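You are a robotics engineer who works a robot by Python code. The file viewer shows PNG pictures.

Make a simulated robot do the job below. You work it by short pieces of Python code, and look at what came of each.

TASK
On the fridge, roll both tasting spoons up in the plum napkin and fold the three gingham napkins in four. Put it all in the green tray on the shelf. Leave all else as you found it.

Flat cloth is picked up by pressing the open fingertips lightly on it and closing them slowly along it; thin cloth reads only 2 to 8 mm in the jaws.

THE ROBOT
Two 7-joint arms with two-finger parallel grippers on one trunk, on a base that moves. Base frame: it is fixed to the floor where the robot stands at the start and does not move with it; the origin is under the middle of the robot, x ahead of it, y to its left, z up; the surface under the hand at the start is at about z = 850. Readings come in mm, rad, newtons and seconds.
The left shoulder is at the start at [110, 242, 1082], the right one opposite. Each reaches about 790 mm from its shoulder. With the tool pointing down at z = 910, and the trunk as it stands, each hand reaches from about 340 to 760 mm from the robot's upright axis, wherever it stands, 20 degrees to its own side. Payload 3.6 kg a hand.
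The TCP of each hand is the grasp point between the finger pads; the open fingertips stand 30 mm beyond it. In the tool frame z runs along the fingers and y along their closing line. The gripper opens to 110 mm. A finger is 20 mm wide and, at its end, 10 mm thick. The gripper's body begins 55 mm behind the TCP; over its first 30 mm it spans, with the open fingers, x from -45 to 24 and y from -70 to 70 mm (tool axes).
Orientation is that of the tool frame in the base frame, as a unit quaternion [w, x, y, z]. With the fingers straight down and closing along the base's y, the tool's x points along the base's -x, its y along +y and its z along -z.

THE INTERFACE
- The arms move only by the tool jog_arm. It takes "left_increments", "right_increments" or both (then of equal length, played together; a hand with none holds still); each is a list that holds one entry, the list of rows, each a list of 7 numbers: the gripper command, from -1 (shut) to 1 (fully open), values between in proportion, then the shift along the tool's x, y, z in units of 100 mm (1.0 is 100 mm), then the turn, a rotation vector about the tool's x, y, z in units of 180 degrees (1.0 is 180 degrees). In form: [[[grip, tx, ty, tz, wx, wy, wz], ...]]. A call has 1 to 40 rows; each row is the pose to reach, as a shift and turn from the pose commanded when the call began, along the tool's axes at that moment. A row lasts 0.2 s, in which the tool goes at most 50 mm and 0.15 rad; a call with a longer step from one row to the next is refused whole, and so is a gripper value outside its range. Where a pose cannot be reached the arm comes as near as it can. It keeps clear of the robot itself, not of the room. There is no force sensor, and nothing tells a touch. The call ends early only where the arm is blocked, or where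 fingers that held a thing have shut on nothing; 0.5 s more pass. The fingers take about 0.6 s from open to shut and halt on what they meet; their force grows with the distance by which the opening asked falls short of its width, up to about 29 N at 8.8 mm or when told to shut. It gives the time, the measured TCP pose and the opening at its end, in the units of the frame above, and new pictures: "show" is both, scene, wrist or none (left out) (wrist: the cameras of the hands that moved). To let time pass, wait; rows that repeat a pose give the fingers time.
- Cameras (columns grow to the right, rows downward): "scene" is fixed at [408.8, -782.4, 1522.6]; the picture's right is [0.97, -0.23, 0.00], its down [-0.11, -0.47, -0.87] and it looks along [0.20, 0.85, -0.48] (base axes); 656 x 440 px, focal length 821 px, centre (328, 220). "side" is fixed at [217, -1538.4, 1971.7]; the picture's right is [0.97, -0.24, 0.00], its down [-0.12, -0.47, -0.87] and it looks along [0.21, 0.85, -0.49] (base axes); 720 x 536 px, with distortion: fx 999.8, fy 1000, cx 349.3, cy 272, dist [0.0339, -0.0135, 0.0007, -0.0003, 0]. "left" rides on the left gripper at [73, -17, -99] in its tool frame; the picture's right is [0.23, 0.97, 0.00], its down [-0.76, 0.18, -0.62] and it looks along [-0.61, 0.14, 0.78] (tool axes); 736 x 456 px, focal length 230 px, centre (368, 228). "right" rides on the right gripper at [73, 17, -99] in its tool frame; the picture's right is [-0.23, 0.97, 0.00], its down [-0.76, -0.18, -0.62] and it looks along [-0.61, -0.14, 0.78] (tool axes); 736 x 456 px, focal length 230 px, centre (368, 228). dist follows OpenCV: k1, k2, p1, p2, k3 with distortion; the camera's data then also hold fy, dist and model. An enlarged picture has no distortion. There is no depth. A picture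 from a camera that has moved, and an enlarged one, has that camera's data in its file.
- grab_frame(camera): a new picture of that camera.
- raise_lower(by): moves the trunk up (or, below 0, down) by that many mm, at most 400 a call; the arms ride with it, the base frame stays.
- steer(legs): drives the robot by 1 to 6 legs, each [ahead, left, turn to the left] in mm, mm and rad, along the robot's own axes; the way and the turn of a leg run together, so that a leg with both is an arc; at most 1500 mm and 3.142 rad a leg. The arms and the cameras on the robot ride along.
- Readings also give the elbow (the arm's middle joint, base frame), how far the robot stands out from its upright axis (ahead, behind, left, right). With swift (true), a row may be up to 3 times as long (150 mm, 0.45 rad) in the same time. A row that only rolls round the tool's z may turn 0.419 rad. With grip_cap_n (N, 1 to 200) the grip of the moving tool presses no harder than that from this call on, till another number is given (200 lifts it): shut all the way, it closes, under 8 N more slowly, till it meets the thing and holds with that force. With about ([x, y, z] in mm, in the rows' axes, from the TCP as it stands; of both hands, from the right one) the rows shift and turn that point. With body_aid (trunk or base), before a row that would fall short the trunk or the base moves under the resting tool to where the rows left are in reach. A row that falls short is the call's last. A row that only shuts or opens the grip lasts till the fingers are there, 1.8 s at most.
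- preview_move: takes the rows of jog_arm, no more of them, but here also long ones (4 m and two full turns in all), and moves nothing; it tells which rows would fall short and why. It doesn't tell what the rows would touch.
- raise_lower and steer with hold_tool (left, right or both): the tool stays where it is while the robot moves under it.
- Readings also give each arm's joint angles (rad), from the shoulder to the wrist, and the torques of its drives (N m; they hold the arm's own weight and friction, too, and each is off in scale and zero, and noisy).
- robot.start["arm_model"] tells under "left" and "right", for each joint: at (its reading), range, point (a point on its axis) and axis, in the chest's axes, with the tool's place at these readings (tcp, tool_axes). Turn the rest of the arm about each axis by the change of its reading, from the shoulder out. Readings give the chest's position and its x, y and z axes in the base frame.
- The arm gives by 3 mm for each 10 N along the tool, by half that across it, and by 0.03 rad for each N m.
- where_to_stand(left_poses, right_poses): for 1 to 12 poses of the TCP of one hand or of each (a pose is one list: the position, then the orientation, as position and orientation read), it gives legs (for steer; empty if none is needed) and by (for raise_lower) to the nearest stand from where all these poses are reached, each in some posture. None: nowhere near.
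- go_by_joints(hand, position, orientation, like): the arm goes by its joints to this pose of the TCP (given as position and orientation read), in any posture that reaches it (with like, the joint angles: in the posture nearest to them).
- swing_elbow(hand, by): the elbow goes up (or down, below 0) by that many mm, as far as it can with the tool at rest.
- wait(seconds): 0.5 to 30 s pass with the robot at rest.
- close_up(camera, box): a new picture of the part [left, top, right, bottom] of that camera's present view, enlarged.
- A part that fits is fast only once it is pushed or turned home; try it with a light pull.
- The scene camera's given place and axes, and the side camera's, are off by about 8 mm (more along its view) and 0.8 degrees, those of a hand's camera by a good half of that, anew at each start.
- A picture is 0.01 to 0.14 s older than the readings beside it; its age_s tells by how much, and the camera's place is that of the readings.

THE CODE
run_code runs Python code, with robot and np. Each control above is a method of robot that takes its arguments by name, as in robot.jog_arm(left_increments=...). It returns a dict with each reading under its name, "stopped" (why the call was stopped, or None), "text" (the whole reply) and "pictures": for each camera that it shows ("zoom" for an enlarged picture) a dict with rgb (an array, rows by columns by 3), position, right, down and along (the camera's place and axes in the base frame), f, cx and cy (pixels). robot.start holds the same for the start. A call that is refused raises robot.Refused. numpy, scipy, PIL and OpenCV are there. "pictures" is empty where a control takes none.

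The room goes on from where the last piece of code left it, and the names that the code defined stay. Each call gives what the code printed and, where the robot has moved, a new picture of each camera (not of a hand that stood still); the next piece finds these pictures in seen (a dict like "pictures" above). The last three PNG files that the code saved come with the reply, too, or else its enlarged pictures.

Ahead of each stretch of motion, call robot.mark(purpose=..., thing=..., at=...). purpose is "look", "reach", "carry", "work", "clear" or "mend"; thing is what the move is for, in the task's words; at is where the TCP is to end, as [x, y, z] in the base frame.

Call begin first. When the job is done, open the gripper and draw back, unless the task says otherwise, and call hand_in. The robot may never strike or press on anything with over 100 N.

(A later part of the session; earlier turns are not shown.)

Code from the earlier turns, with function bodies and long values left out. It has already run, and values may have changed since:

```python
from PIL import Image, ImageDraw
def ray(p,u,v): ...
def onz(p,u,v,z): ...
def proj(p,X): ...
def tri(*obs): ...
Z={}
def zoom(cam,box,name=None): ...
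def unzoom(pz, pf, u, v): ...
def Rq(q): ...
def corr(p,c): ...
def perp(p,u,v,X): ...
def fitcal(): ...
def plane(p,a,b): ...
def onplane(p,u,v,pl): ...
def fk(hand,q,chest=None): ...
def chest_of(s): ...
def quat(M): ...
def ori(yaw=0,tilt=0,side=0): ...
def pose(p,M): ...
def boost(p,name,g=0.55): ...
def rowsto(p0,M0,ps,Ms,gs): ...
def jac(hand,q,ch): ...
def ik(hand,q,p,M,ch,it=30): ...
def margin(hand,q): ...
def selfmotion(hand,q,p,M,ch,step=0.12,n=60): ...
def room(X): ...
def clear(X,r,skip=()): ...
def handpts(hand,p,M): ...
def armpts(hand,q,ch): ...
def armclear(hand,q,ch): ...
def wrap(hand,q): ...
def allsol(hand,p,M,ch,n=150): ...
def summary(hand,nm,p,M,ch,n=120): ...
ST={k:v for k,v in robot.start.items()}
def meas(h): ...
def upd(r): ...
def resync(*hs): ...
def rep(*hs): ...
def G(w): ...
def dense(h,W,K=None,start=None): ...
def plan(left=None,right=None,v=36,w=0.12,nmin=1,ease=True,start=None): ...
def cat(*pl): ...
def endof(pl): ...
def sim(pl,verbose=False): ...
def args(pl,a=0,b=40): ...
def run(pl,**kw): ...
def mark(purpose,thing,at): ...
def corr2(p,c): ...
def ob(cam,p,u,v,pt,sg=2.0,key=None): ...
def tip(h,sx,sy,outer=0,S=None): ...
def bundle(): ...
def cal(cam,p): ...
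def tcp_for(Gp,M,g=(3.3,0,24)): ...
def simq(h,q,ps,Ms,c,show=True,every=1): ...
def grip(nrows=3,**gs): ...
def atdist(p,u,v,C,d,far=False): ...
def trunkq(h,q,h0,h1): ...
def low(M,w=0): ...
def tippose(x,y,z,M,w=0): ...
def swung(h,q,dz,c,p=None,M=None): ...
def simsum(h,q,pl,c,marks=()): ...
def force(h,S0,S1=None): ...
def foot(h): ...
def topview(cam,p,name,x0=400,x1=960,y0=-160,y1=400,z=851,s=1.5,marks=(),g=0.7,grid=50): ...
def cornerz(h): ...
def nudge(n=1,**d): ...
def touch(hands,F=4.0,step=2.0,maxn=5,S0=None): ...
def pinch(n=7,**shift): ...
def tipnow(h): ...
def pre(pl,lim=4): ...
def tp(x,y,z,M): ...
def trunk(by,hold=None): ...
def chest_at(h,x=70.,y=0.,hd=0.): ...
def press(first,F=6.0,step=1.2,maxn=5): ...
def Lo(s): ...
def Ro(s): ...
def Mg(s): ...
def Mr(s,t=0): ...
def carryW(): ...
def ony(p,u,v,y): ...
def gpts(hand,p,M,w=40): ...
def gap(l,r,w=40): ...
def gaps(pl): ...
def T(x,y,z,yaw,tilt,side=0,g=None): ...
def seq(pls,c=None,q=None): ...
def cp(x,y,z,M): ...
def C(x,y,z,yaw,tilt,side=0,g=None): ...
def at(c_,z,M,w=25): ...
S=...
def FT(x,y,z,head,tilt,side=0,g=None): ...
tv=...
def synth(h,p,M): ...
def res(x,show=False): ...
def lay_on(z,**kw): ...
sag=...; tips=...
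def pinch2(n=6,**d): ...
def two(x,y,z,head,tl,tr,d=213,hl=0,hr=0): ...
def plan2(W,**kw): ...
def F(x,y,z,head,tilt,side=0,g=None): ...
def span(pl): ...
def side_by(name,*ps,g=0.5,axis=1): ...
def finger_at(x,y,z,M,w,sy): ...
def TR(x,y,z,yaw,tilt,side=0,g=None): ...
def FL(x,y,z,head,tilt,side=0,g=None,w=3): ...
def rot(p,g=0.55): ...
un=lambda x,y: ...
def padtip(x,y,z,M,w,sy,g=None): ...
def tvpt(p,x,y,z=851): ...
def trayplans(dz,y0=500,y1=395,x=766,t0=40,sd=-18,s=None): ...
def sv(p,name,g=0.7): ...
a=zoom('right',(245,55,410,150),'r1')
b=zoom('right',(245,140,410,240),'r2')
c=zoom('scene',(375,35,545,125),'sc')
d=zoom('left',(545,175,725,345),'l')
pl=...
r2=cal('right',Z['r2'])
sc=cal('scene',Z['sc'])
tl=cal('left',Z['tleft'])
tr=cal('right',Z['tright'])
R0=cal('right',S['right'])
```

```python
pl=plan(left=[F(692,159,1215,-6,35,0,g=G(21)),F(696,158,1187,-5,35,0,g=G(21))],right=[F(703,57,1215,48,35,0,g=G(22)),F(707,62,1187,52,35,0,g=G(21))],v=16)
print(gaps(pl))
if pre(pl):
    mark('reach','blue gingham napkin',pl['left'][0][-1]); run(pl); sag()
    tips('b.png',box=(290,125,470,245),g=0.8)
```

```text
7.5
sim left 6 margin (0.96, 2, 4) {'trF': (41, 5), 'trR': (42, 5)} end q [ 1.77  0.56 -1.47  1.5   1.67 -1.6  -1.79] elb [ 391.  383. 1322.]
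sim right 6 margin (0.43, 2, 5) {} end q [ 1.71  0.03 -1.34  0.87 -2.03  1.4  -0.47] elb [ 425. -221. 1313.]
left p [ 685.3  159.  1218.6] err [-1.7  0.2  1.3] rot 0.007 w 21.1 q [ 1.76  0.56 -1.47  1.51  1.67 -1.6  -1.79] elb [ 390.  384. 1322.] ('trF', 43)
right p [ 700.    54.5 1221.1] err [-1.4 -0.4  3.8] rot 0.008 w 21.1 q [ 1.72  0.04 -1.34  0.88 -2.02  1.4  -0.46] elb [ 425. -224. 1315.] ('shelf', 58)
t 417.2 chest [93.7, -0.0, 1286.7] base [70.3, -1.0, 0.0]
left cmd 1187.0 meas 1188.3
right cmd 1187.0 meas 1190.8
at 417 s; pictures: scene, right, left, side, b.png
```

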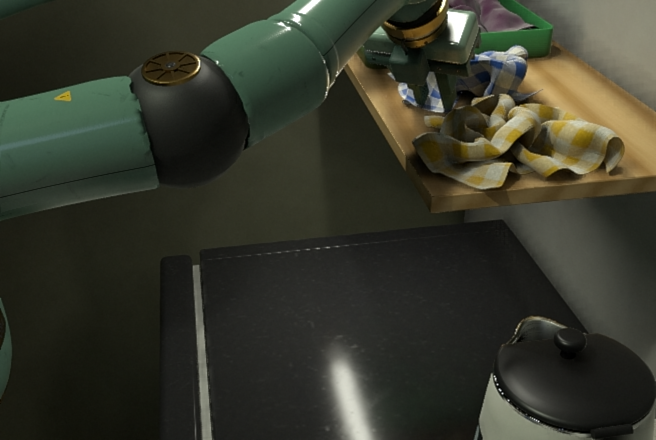

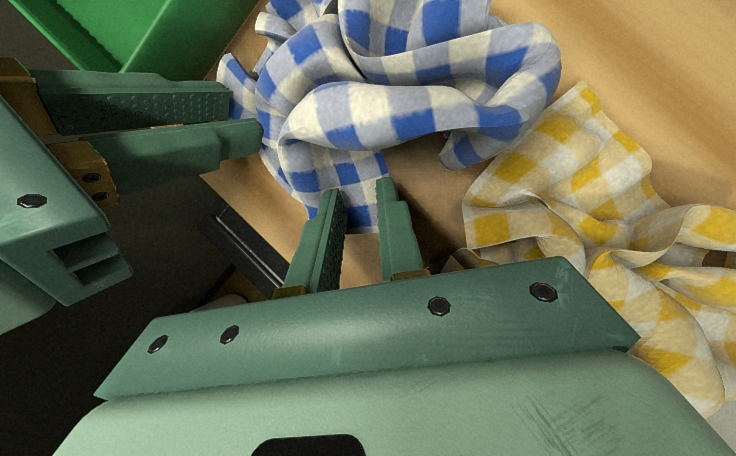

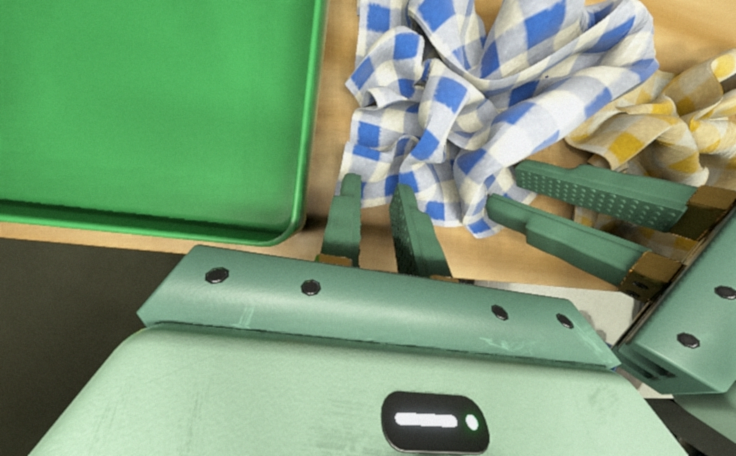

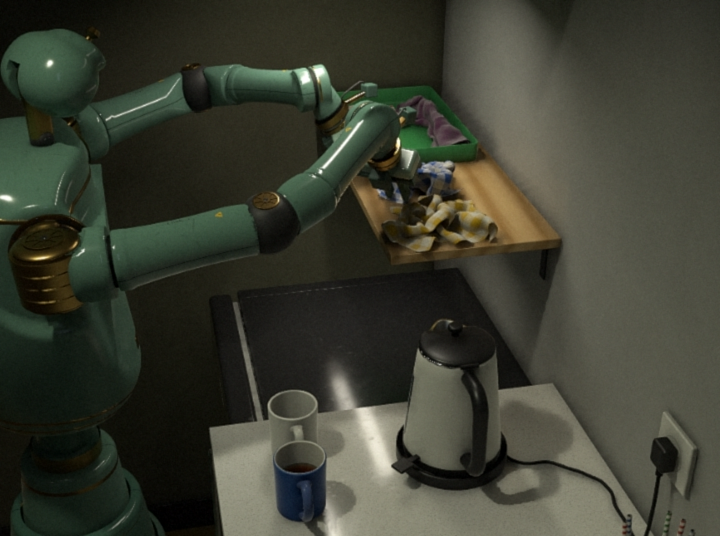

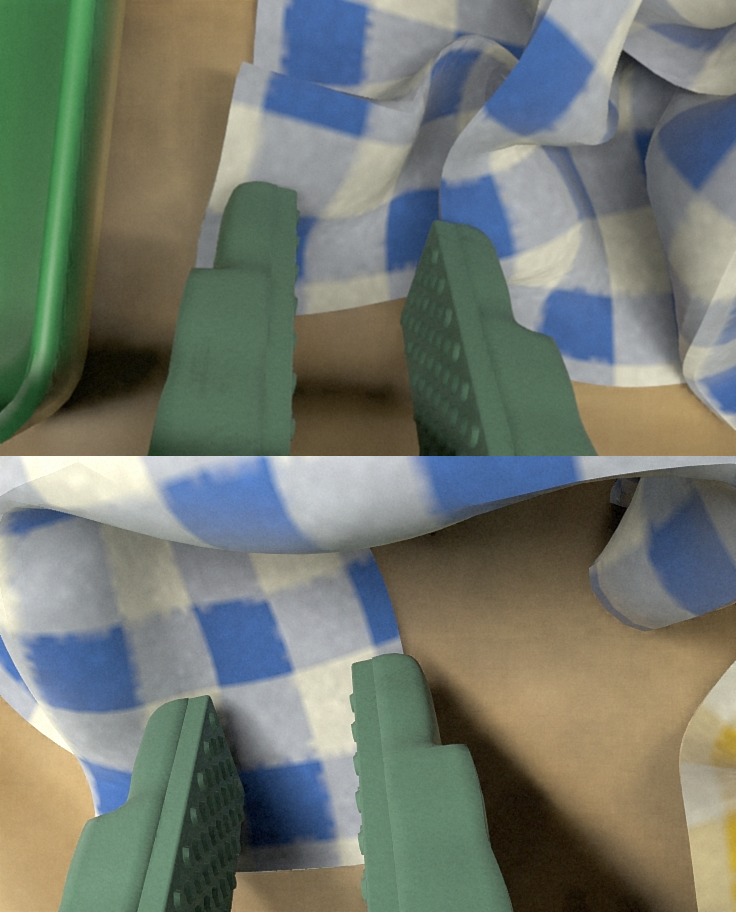

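```python
pl=plan(left=[F(696,158,1200,-5,35,0),F(706,159,1200,-5,33,0),F(707,159,1184,-5,33,0)],right=[F(707,62,1187,52,35,0),F(707,62,1186,52,35,0),F(707,63,1183,52,35,0)],v=12)
print(gaps(pl))
if pre(pl):
    run(pl); sag()
    tips('b.png',box=(290,125,470,245),g=0.8)
```

```text
8.2
sim left 5 margin (0.91, 2, 2) {'trF': (30, 4), 'trR': (32, 4)} end q [ 1.76  0.52 -1.46  1.4   1.71 -1.61 -1.85] elb [ 396.  371. 1321.]
sim right 5 margin (0.43, 2, 4) {} end q [ 1.7   0.02 -1.35  0.87 -2.02  1.39 -0.47] elb [ 425. -221. 1311.]
left p [ 697.1  160.1 1216.9] err [-2.   0.4  2.3] rot 0.011 w 21.1 q [ 1.75  0.53 -1.45  1.41  1.7  -1.61 -1.85] elb [ 395.  374. 1320.] ('trF', 33)
right p [ 699.6   54.4 1220.9] err [-1.8 -1.5  7.6] rot 0.009 w 21.1 q [ 1.71  0.04 -1.34  0.89 -2.02  1.39 -0.46] elb [ 425. -224. 1314.] ('shelf', 58)
t 419.1 chest [92.5, -0.2, 1286.9] base [70.3, -1.0, 0.0]
left cmd 1184.0 meas 1186.2
right cmd 1183.0 meas 1190.7
at 419 s; pictures: scene, left, side, b.png
```

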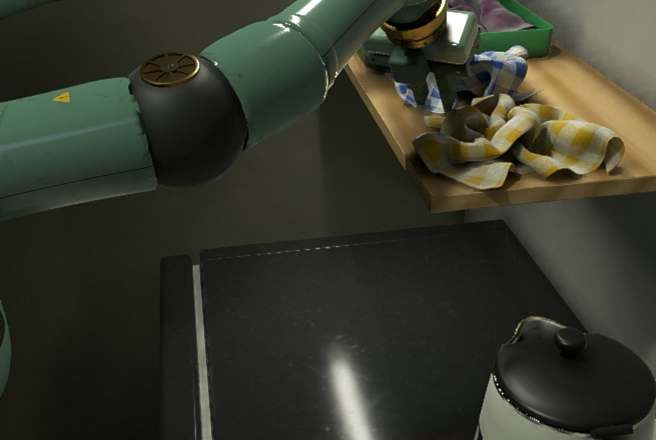

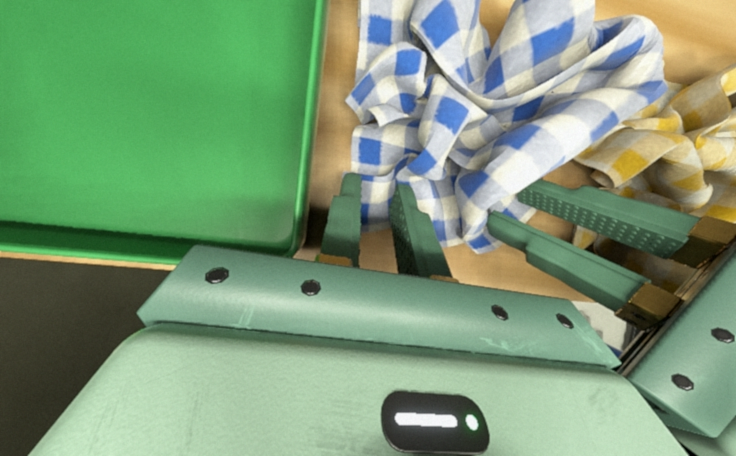

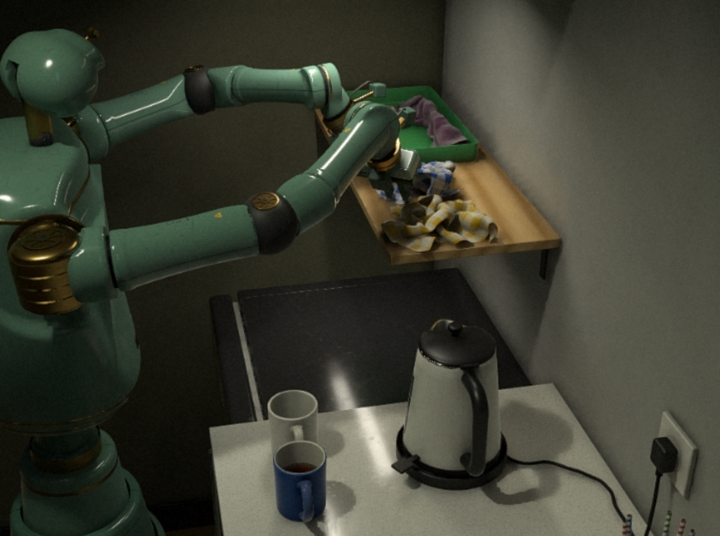

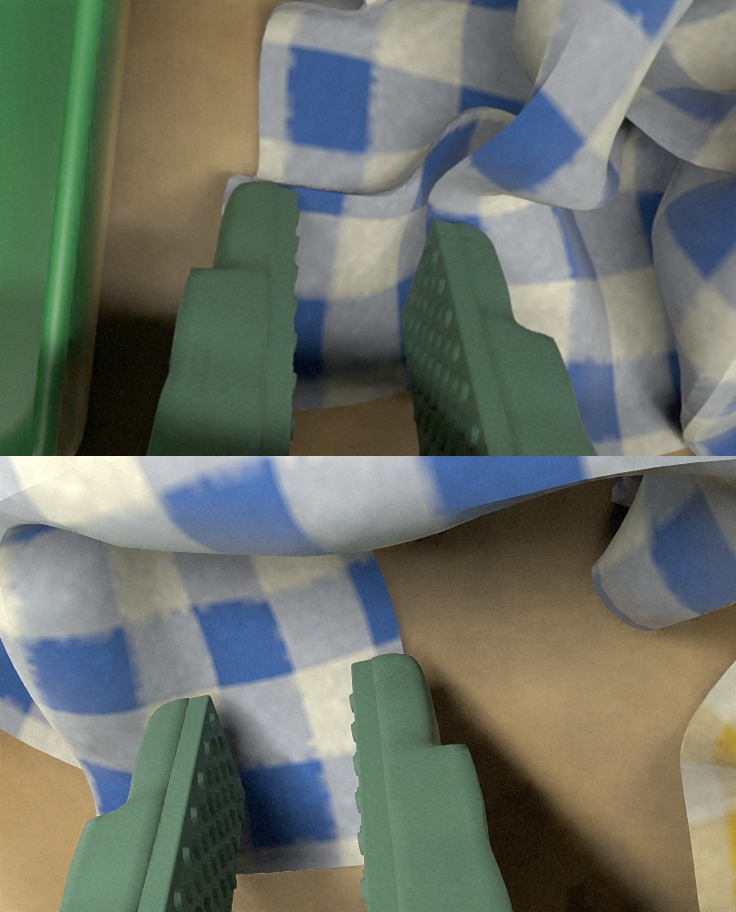

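```python
pinch2(4,left=(-2.5,[0,0,0]),right=(1.5,[0,0,0])); sag()
tips('a.png',box=(290,125,470,245),g=0.8)
pl=plan(left=[F(705,162,1200,-5,33,0),F(698,175,1235,-4,34,0)],right=[F(705,58,1203,50,35,0),F(698,38,1237,40,35,0)],v=20)
if ST['left_grip_width']>1 and ST['right_grip_width']>1 and pre(pl):
    mark('carry','blue gingham napkin',(510,200,1150)); run(pl)
    tips('b.png',box=(250,60,510,260),g=0.8)
```

```text
left p [ 697.   159.7 1216.8] err [-2.1  0.   4.7] rot 0.014 w 8.2 q [ 1.75  0.53 -1.45  1.42  1.7  -1.6  -1.84] elb [ 395.  374. 1320.] ('trF', 33)
right p [ 699.4   55.6 1221.2] err [-2.  -0.3  6.4] rot 0.008 w 0.0 q [ 1.71  0.03 -1.34  0.88 -2.02  1.4  -0.47] elb [ 425. -223. 1314.] ('shelf', 57)
t 425.7 chest [92.3, 0.2, 1286.9] base [70.2, -1.0, 0.0]
left cmd 1181.5 meas 1186.2
right cmd 1184.5 meas 1190.9
at 426 s; pictures: scene, right, left, side, a.png
```

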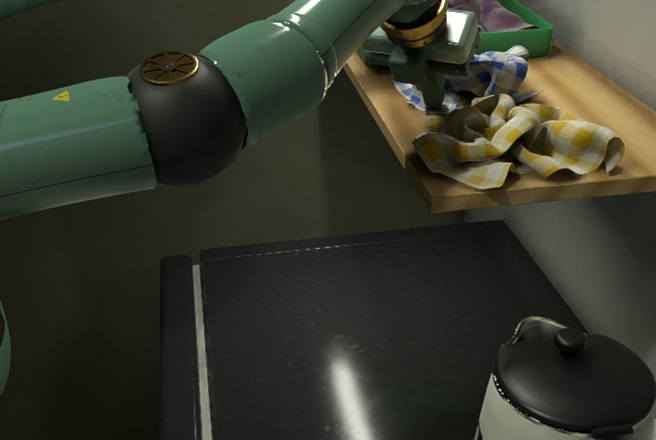

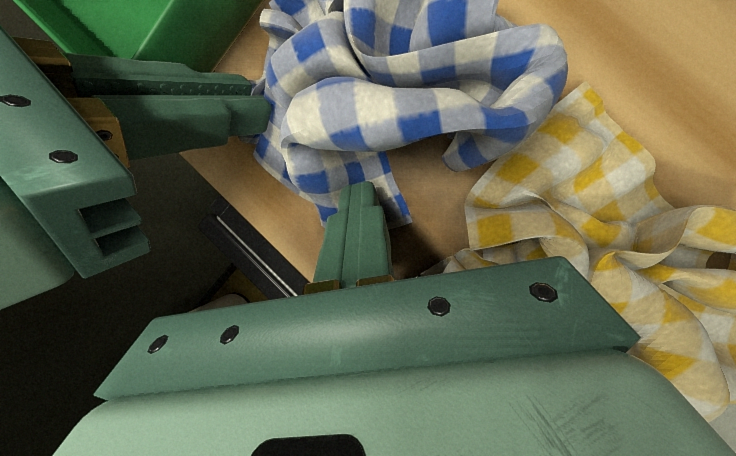

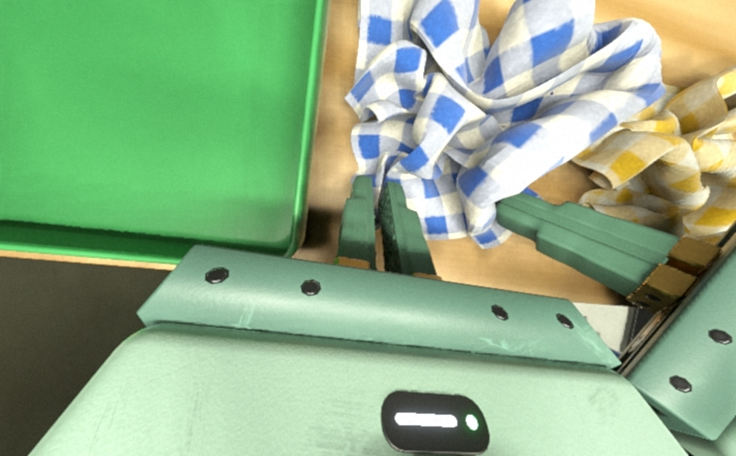

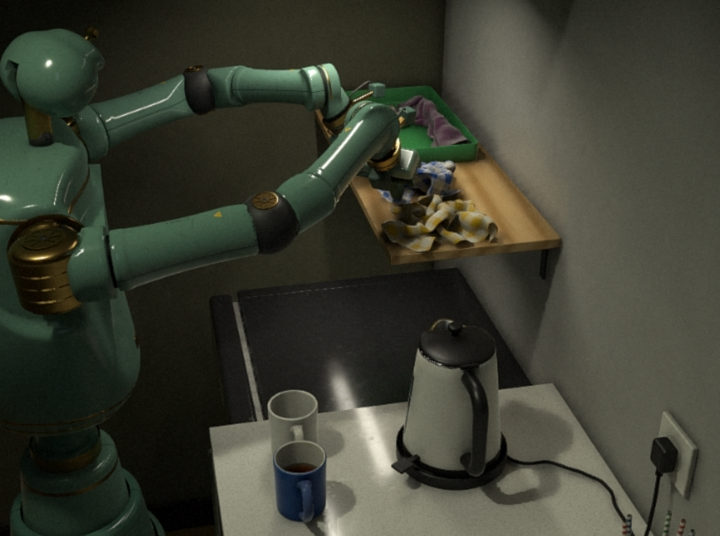

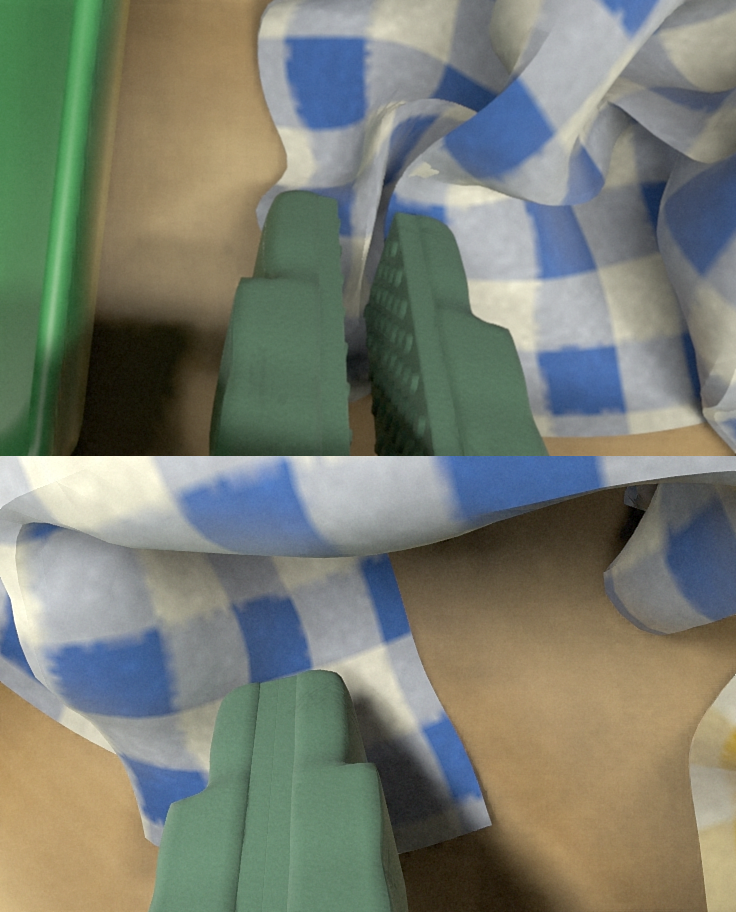

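```python
pl=plan(right=[F(706,61,1200,52,35,0,g=G(0)),F(706,56,1207,54,35,0,g=G(22))],left=[F(707,159,1184,-5,33,0)]*2,v=12,nmin=4)
if pre(pl):
    mark('mend','blue gingham napkin',pl['right'][0][-1]); run(pl); sag()
    tips('a.png',box=(290,125,470,245),g=0.8)
    tv(660,780,0,120,s=6,z=1187,name='b.png')
```

```text
sim left 4 margin (0.92, 2, 3) {'trF': (29, 0), 'trR': (32, 0)} end q [ 1.75  0.51 -1.46  1.39  1.7  -1.61 -1.85] elb [ 395.  370. 1320.]
sim right 4 margin (0.42, 2, 0) {} end q [ 1.75  0.03 -1.33  0.83 -1.98  1.44 -0.55] elb [ 422. -221. 1325.]
left p [ 697.8  159.8 1216.9] err [-1.3  0.1  2.3] rot 0.013 w 7.9 q [ 1.75  0.53 -1.45  1.42  1.7  -1.61 -1.84] elb [ 395.  374. 1320.] ('trF', 33)
right p [ 700.6   48.8 1239.5] err [-0.1  0.1  2.2] rot 0.007 w 21.8 q [ 1.75  0.03 -1.33  0.84 -1.98  1.44 -0.54] elb [ 423. -223. 1326.] ('shelf', 76)
t 427.6 chest [93.1, 0.1, 1286.7] base [70.2, -1.0, 0.0]
left cmd 1184.0 meas 1186.3
right cmd 1207.0 meas 1209.1
at 428 s; pictures: scene, right, side, a.png, b.png
```

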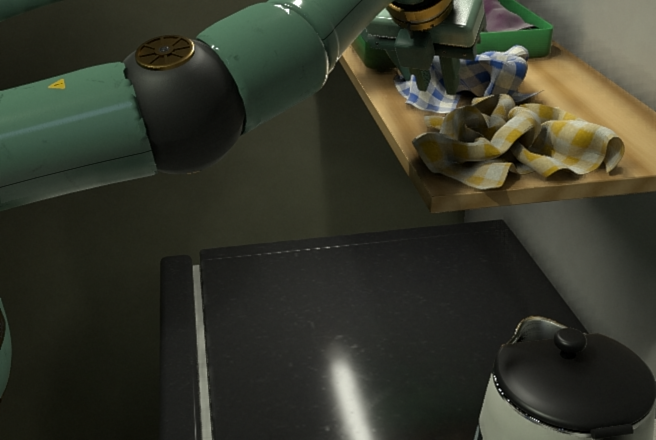

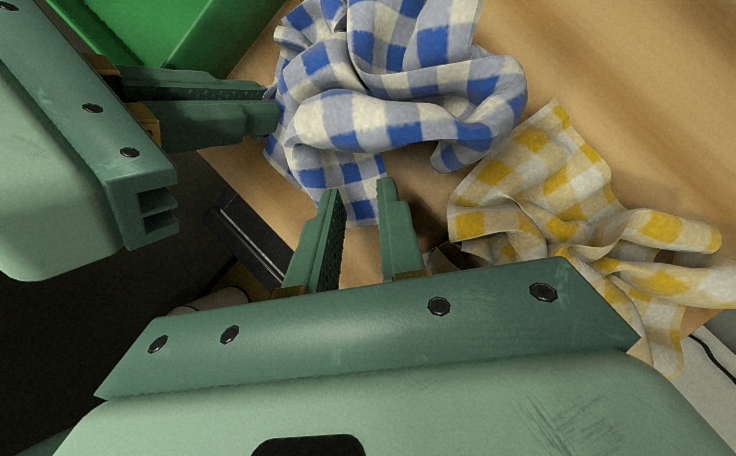

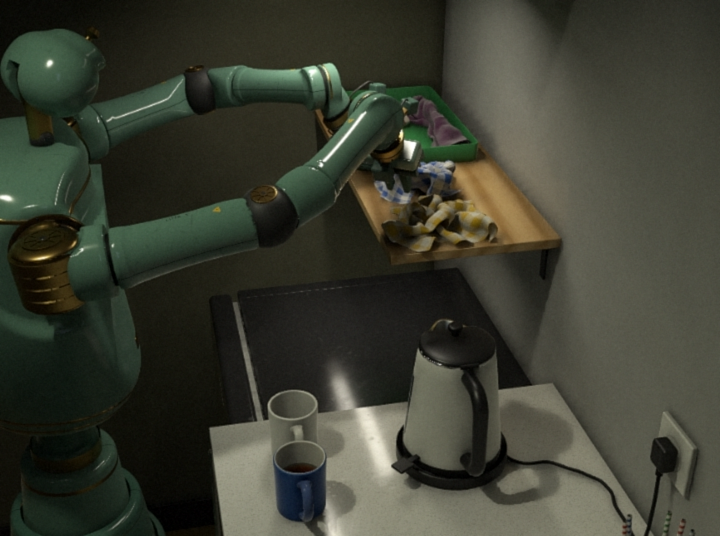

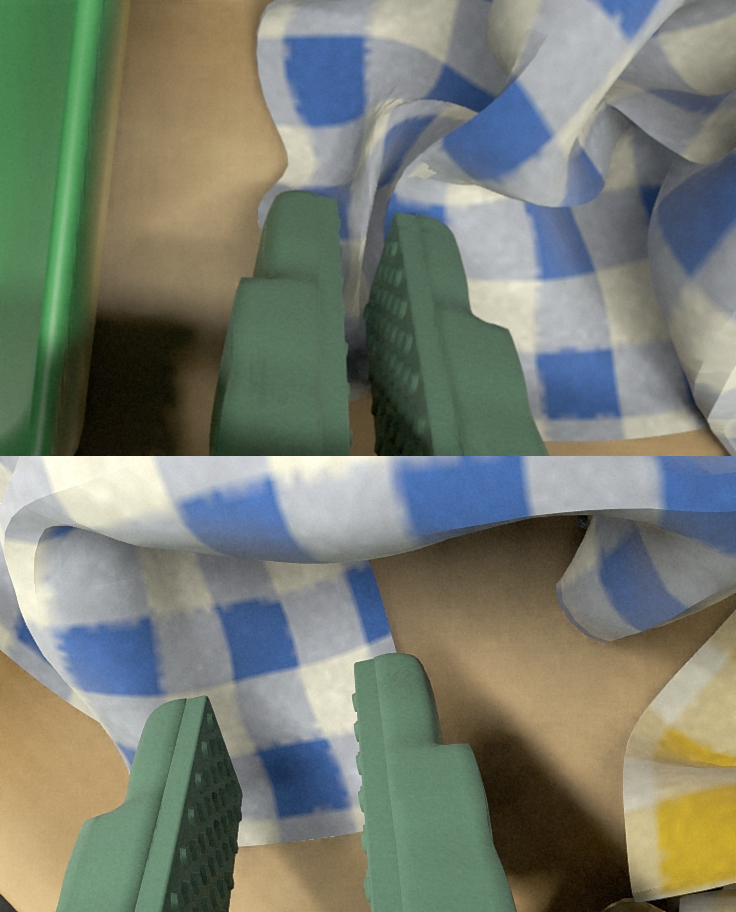

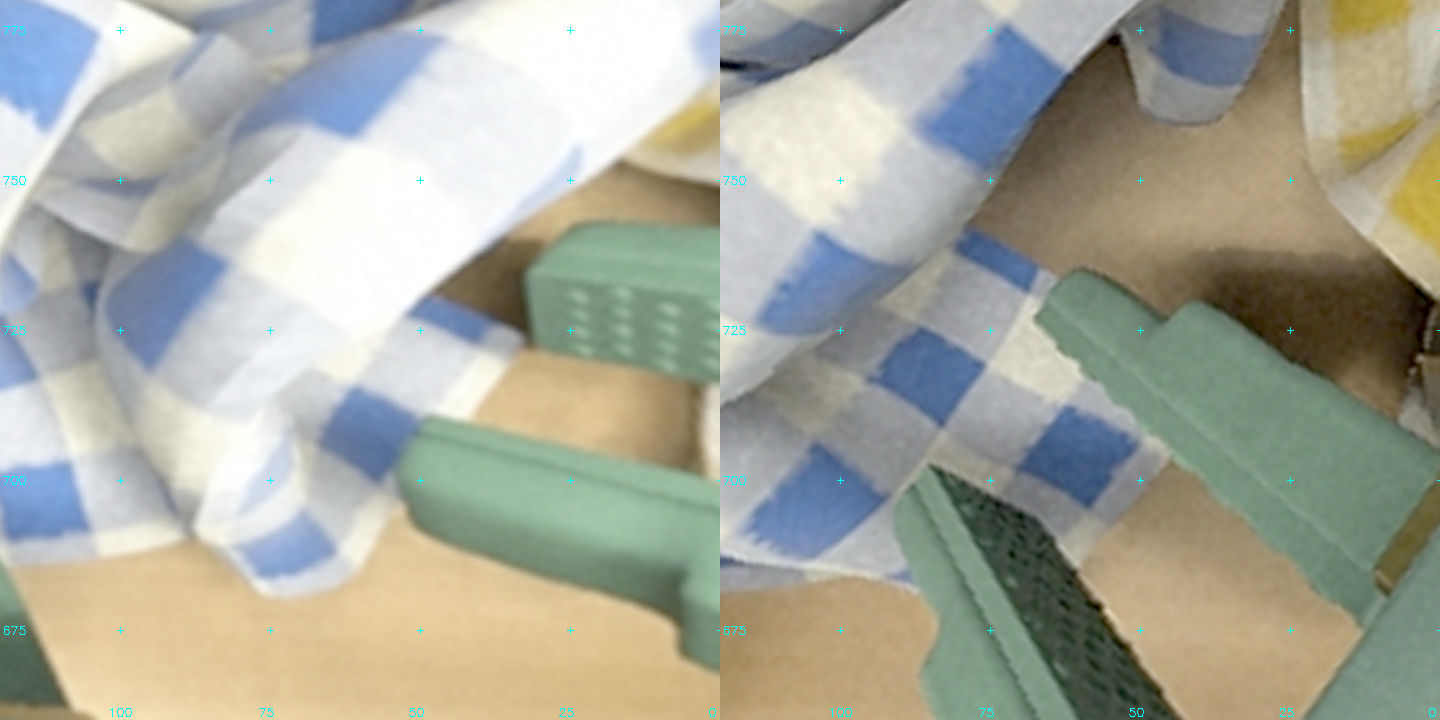

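```python
pl=plan(right=[F(711,55,1197,57,35,-2.5,g=G(18)),F(712,55,1184.5,57,35,-2.5,g=G(18))],v=10,nmin=4)
if pre(pl):
    run(pl); sag()
    tips('a.png',box=(290,125,470,245),g=0.8,cams=('right',))
```

```text
sim right 4 margin (0.39, 2, 1) {} end q [ 1.71 -0.01 -1.31  0.71 -1.92  1.44 -0.73] elb [ 423. -211. 1313.]
right p [ 707.4   46.6 1221.5] err [-0.8 -0.1  6.7] rot 0.008 w 17.8 q [ 1.72  0.   -1.31  0.73 -1.92  1.44 -0.71] elb [ 424. -214. 1316.] ('shelf', 56)
t 428.8 chest [92.8, -0.2, 1286.8] base [70.3, -1.0, 0.0]
left cmd 1184.0 meas 1186.3
right cmd 1183.8 meas 1190.7
at 429 s; pictures: scene, right, side, a.png
```

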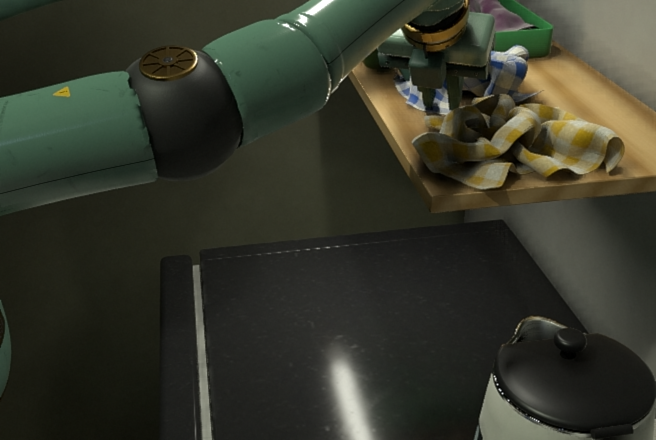

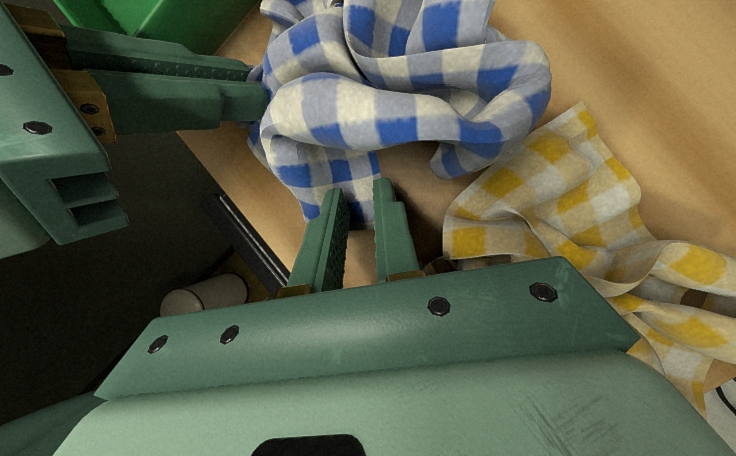

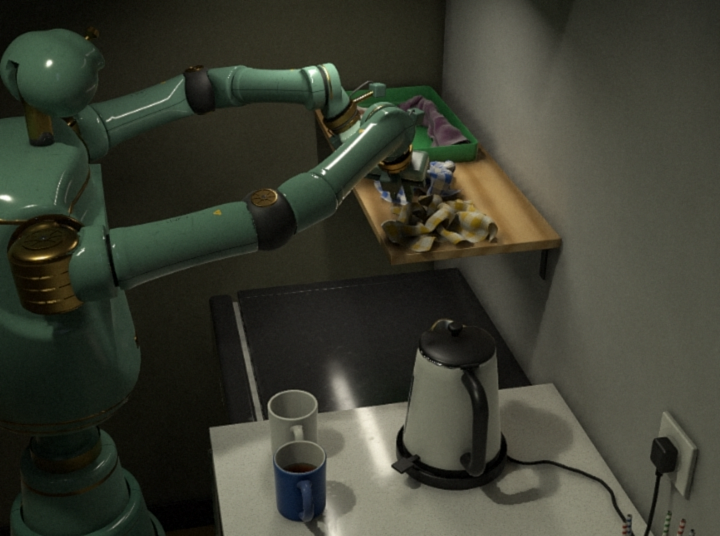

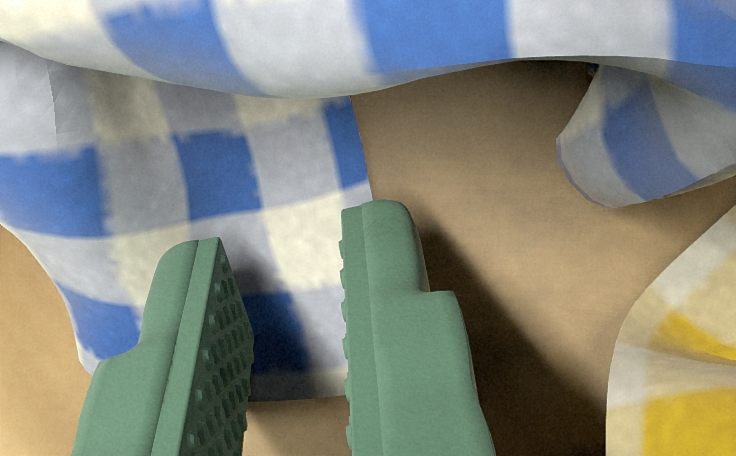

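```python
l=np.array([-np.sin(np.radians(57)),np.cos(np.radians(57))])
c=np.array([712,55])+l*5
pl=plan(right=[F(c[0],c[1],1186,57,35,-2.5,g=G(27)),F(c[0],c[1],1184.5,57,35,-1.2,g=G(27))],nmin=3,ease=False)
run(pl); a=zoom('right',(290,125,470,245))
pinch2(4,right=(0,[0,0,0])); sag(); b=zoom('right',(290,125,470,245)); side_by('a.png',a,b)
```

```text
right p [ 703.1   49.5 1221. ] err [-0.3 -0.3  6.2] rot 0.014 w 27.1 q [ 1.71  0.03 -1.32  0.81 -1.95  1.41 -0.64] elb [ 425. -222. 1314.] ('shelf', 56)
t 429.7 chest [92.8, -0.4, 1286.6] base [70.3, -1.0, 0.0]
right p [ 702.9   49.5 1221. ] err [-0.5 -0.3  6.2] rot 0.01 w 1.7 q [ 1.71  0.02 -1.32  0.8  -1.94  1.42 -0.64] elb [ 425. -221. 1314.] ('shelf', 56)
t 431.4 chest [92.9, -0.2, 1286.6] base [70.3, -1.0, 0.0]
left cmd 1184.0 meas 1186.1
right cmd 1184.3 meas 1190.6
at 431 s; pictures: scene, right, side, a.png
```

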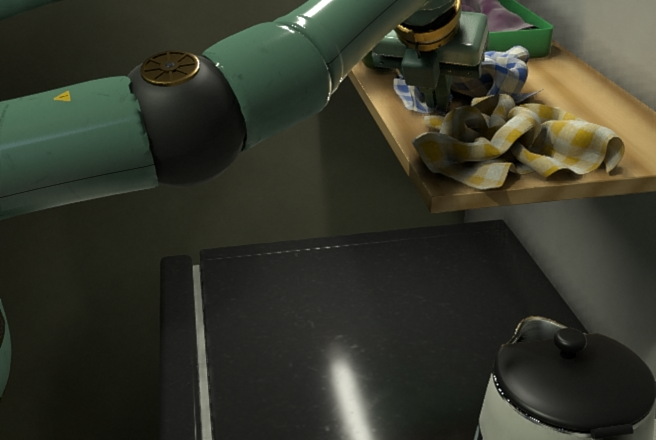

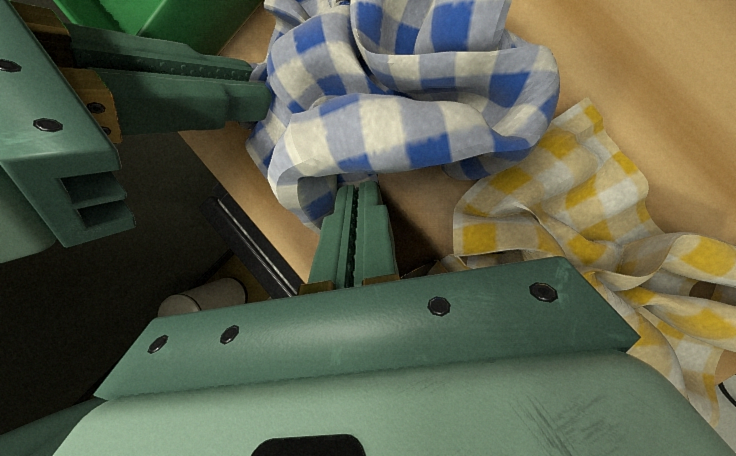

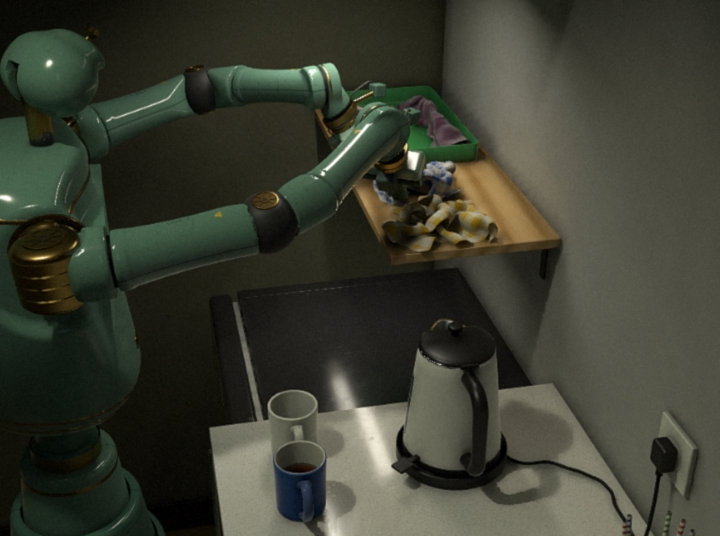

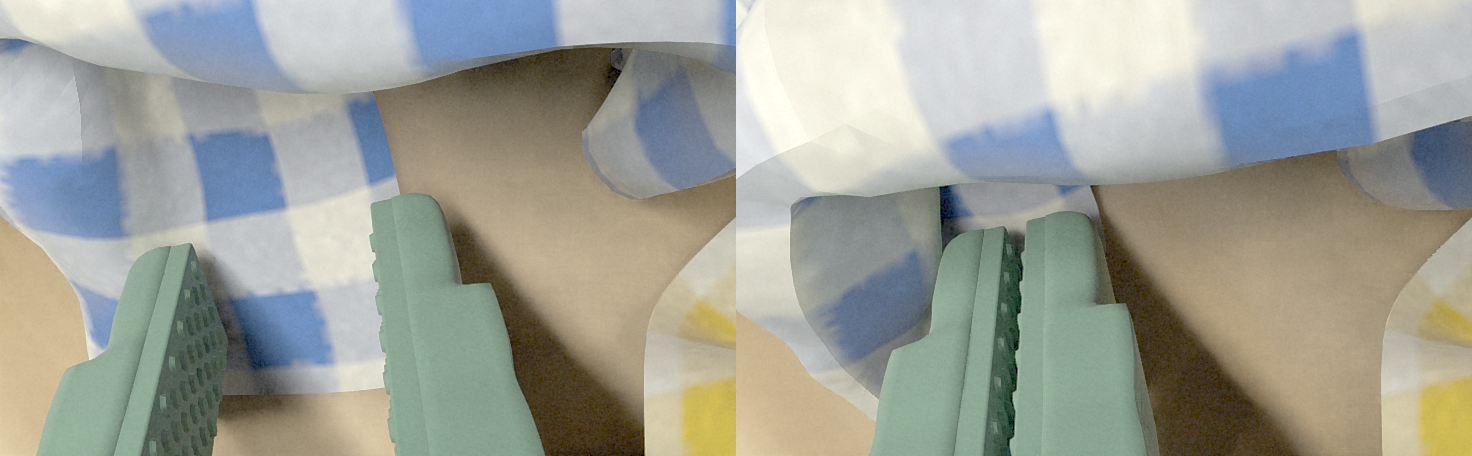

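```python
pl=plan(left=[F(705,161,1200,-5,33,0),F(697,172,1235,-4,34,0),F(688,190,1275,-2,35,0)],right=[F(706,56,1203,55,35,0),F(698,42,1237,42,35,0),F(688,22,1277,25,35,0)],v=22)
print(gaps(pl),span(pl))
if pre(pl):
    mark('carry','blue gingham napkin',(510,200,1150)); run(pl)
    tips('b.png',box=(250,40,510,260),g=0.8)
```

```text
18.2 [103, 111, 124, 138, 152, 163, 168]
sim left 7 margin (0.92, 2, 0) {'trF': (37, 0), 'trR': (40, 0)} end q [ 1.92  0.58 -1.43  1.42  1.87 -1.77 -1.79] elb [ 377.  388. 1365.]
sim right 7 margin (0.42, 2, 0) {} end q [ 1.93  0.11 -1.43  1.08 -2.19  1.59  0.1 ] elb [ 412. -247. 1378.]
left p [ 679.1  190.9 1305.1] err [ 0.1  0.6 -0.2] rot 0.008 w 7.9 q [ 1.93  0.59 -1.44  1.44  1.87 -1.75 -1.79] elb [ 376.  391. 1367.] ('trF', 117)
right p [ 680.4   17.7 1309.7] err [ 0.6 -0.5  2.4] rot 0.005 w 1.7 q [ 1.92  0.11 -1.4   1.08 -2.23  1.62  0.09] elb [ 413. -247. 1376.] ('shelf', 147)
t 433.9 chest [93.8, 0.1, 1287.8] base [70.2, -1.0, 0.0]
at 434 s; pictures: scene, right, left, side, b.png
```

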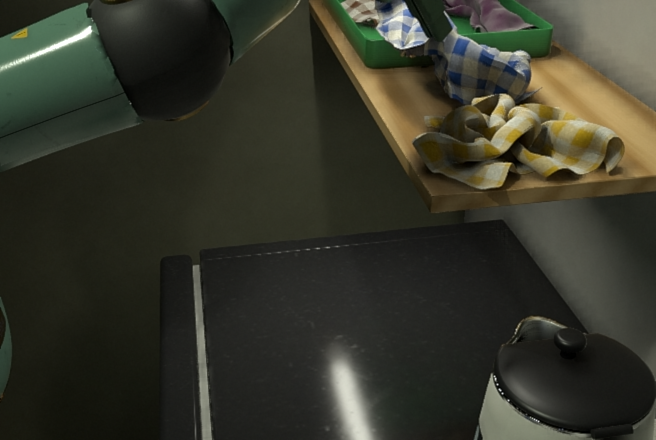

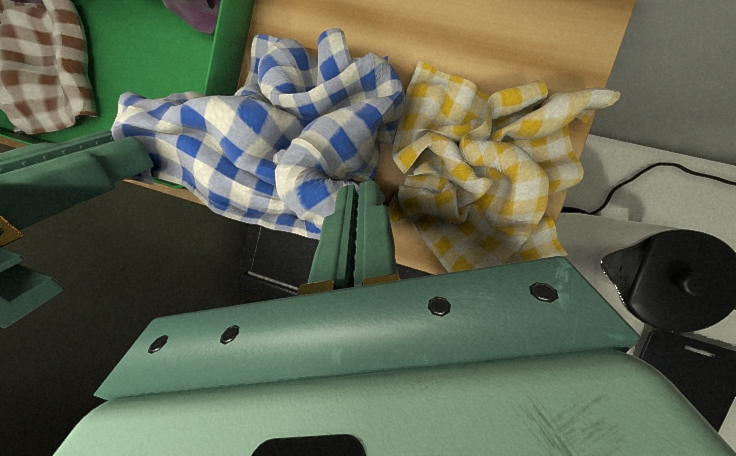

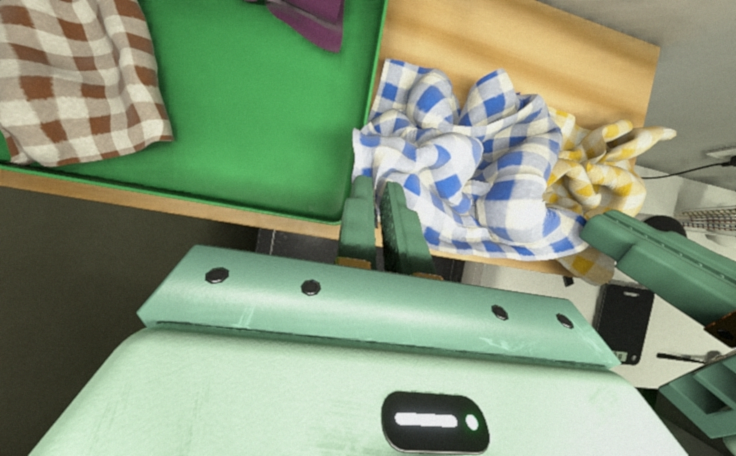

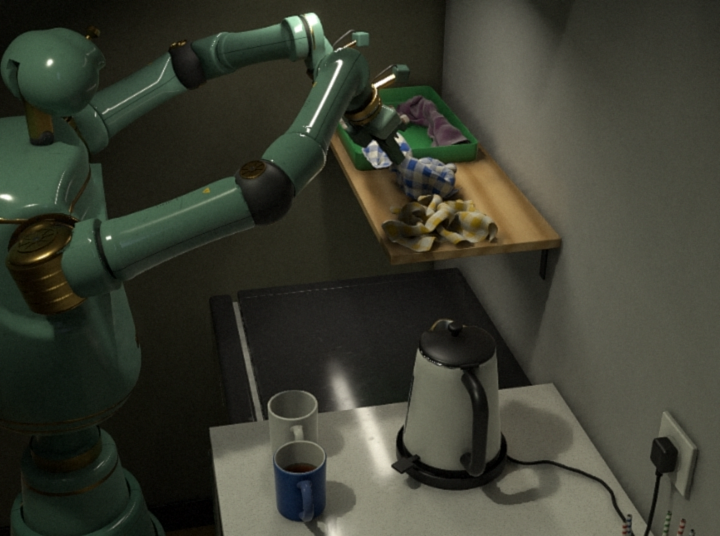

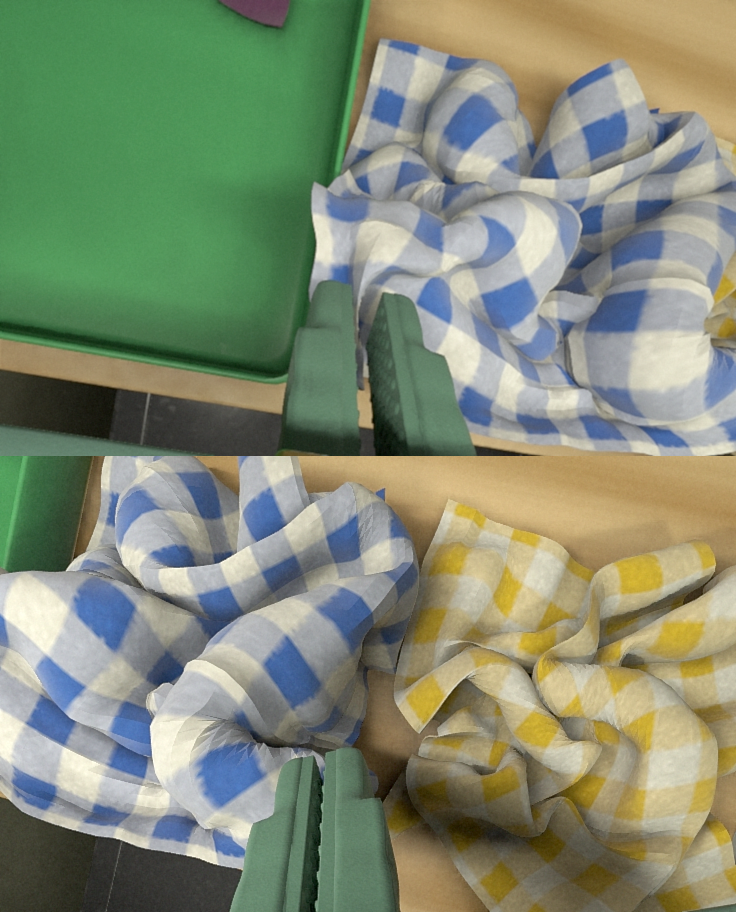

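```python
def two2(x,z,tl,d=213,yc=106,dzr=3,hl=0,hr=0):
    return F(x,yc+d/2,z,hl,tl),F(x,yc-d/2,z+dzr,hr,tl)
W=[two2(660,1320,36,190,hr=10),two2(610,1365,36,206),two2(550,1385,32,210),two2(520,1350,28,210),two2(515,1290,25,210)]
pa=plan2(W,v=36); print(gaps(pa),span(pa)); q=seq([pa])
for dH in(-82,):
    s={h:[v[0]+[0,0,dH],v[1],v[2]] for h,v in endof(pa).items()}
    pb=plan2([two2(512,1146,24)],start=s)
    pc=plan2([two2(535,1105,28),two2(590,1040,36),two2(645,990,43),two2(675,968,46)],start=endof(pb),v=26)
    pd=plan2([two2(620,965,42),two2(570,930,38),two2(540,885,35),two2(532,852,35)],start=endof(pc),v=26)
    seq([pb,pc,pd],chest_at(200+dH),q)
```

```text
46.8 [173, 182, 191, 200, 206, 209, 210, 210, 210, 210, 210]
part 0 gap 46.8
   left 11 bad 0 margin (np.float64(0.41), 5, 7) {} end q [ 2.21  0.85 -1.55  1.97  2.36 -2.01 -1.35] elb [ 305.  457. 1409.]
   right 11 bad 0 margin (np.float64(0.5), 2, 3) {} end q [ 2.11  0.21 -1.43  1.64 -2.27  2.13  0.71] elb [ 390. -278. 1430.]
part 0 gap 70.7
   left 4 bad 0 margin (np.float64(0.34), 4, 3) {} end q [ 2.17  0.94 -1.56  2.18  2.25 -1.94 -1.27] elb [ 325.  476. 1295.]
   right 4 bad 0 margin (np.float64(0.53), 5, 3) {} end q [ 2.05  0.24 -1.43  1.84 -2.34  2.12  0.87] elb [ 429. -287. 1310.]
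part 1 gap 73.1
   left 11 bad 0 margin (np.float64(0.29), 4, 2) {'shelf': (7, 8), 'wallL': (44, 2), 'trF': (37, 8), 'trR': (39, 8)} end q [ 1.55  0.83 -1.61  1.91  1.03 -1.36 -1.45] elb [ 366.  453. 1164.]
   right 11 bad 0 margin (np.float64(0.06), 5, 9) {'shelf': (-2, 8)} end q [ 1.77  0.17 -1.87  1.6  -2.79  1.49  1.24] elb [ 450. -268. 1213.]
part 2 gap 73.1
   left 10 bad 0 margin (np.float64(0.27), 4, 6) {'shelf': (17, 0), 'wallL': (43, 5)} end q [ 1.33  0.94 -1.76  2.21  0.88 -1.48 -1.18] elb [ 329.  476. 1121.]
   right 10 bad 0 margin (np.float64(0.05), 5, 5) {'shelf': (10, 0)} end q [ 1.73  0.09 -2.13  1.88 -2.8   1.52  1.65] elb [ 451. -244. 1193.]
at 434 s; pictures: none, as the robot has not moved
```

```python
W=[two2(660,1320,36,190,hr=10),two2(610,1365,36,206),two2(545,1385,31,210),two2(503,1350,25,210),two2(490,1285,20,210)]
pa=plan2(W,v=32)
if pre(pa):
    run(pa)
    c=zoom('side',(230,90,450,330),'s'); d=zoom('scene',(150,0,480,330),'sc')
    side_by('b.png',c,d)
```

```text
sim left 12 margin (0.32, 5, 8) {} end q [ 2.25  0.86 -1.59  1.99  2.48 -2.04 -1.32] elb [ 299.  459. 1414.]
sim right 12 margin (0.5, 2, 3) {} end q [ 2.1   0.21 -1.4   1.66 -2.21  2.18  0.71] elb [ 390. -278. 1428.]
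STOPPED: stopped in row 12 (left hand): the held thing left the tool; the commanded pose is now the measured one
clock: 437.1
left_position: [488.3, 211.9, 1315.7]
left_orientation: [0.003, 0.984, -0.002, 0.175]
left_grip_width: 0.0
left_joint angles: [2.258, 0.867, -1.597, 1.998, 2.477, -2.028, -1.33]
left_joint torques: [11.51, -3.23, 5.99, -2.53, -0.43, -0.01, -0.07]
left_elbow: [296.1, 461.1, 1414.0]
right_position: [488.1, 1.0, 1322.1]
right_orientation: [-0.001, 0.985, -0.001, 0.175]
right_grip_width: 1.7
right_joint angles: [2.107, 0.208, -1.4, 1.662, -2.206, 2.182, 0.714]
right_joint torques: [14.33, -0.62, 7.19, -2.31, -0.36, -0.1, 0.13]
right_elbow: [389.0, -278.0, 1428.9]
left joints allow a turn about the tool's z of: [2.269, -4.189]
right joints allow a turn about the tool's z of: [2.618, -3.84]
trunk travel left (down, up): [-400.0, 363.0]
robot x, y, heading: [70.2, -1.0, 0.0]
stands out: [480.0, 300.0, 520.0, 340.0]
chest position: [93.3, 0.0, 1286.8]
chest axes: [[0.9973, 0.0001, -0.0729], [-0.0001, 1.0, 0.0], [0.0729, 0.0, 0.9973]]
stopped in row 12 (left hand): the held thing left the tool; the commanded pose is now the measured one
left p [ 488.3  211.9 1315.7] err [-0.8  0.9 -0.9] rot 0.008 w 0.0 q [ 2.26  0.87 -1.6   2.    2.48 -2.03 -1.33] elb [ 296.  461. 1414.] ('wallL', 63)
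right p [ 488.1    1.  1322.1] err [-1.   0.   2.5] rot 0.004 w 1.7 q [ 2.11  0.21 -1.4   1.66 -2.21  2.18  0.71] elb [ 389. -278. 1429.] ('shelf', 247)
t 437.1 chest [93.3, 0.0, 1286.8] base [70.2, -1.0, 0.0]
at 438 s; pictures: scene, right, left, side, b.png
```

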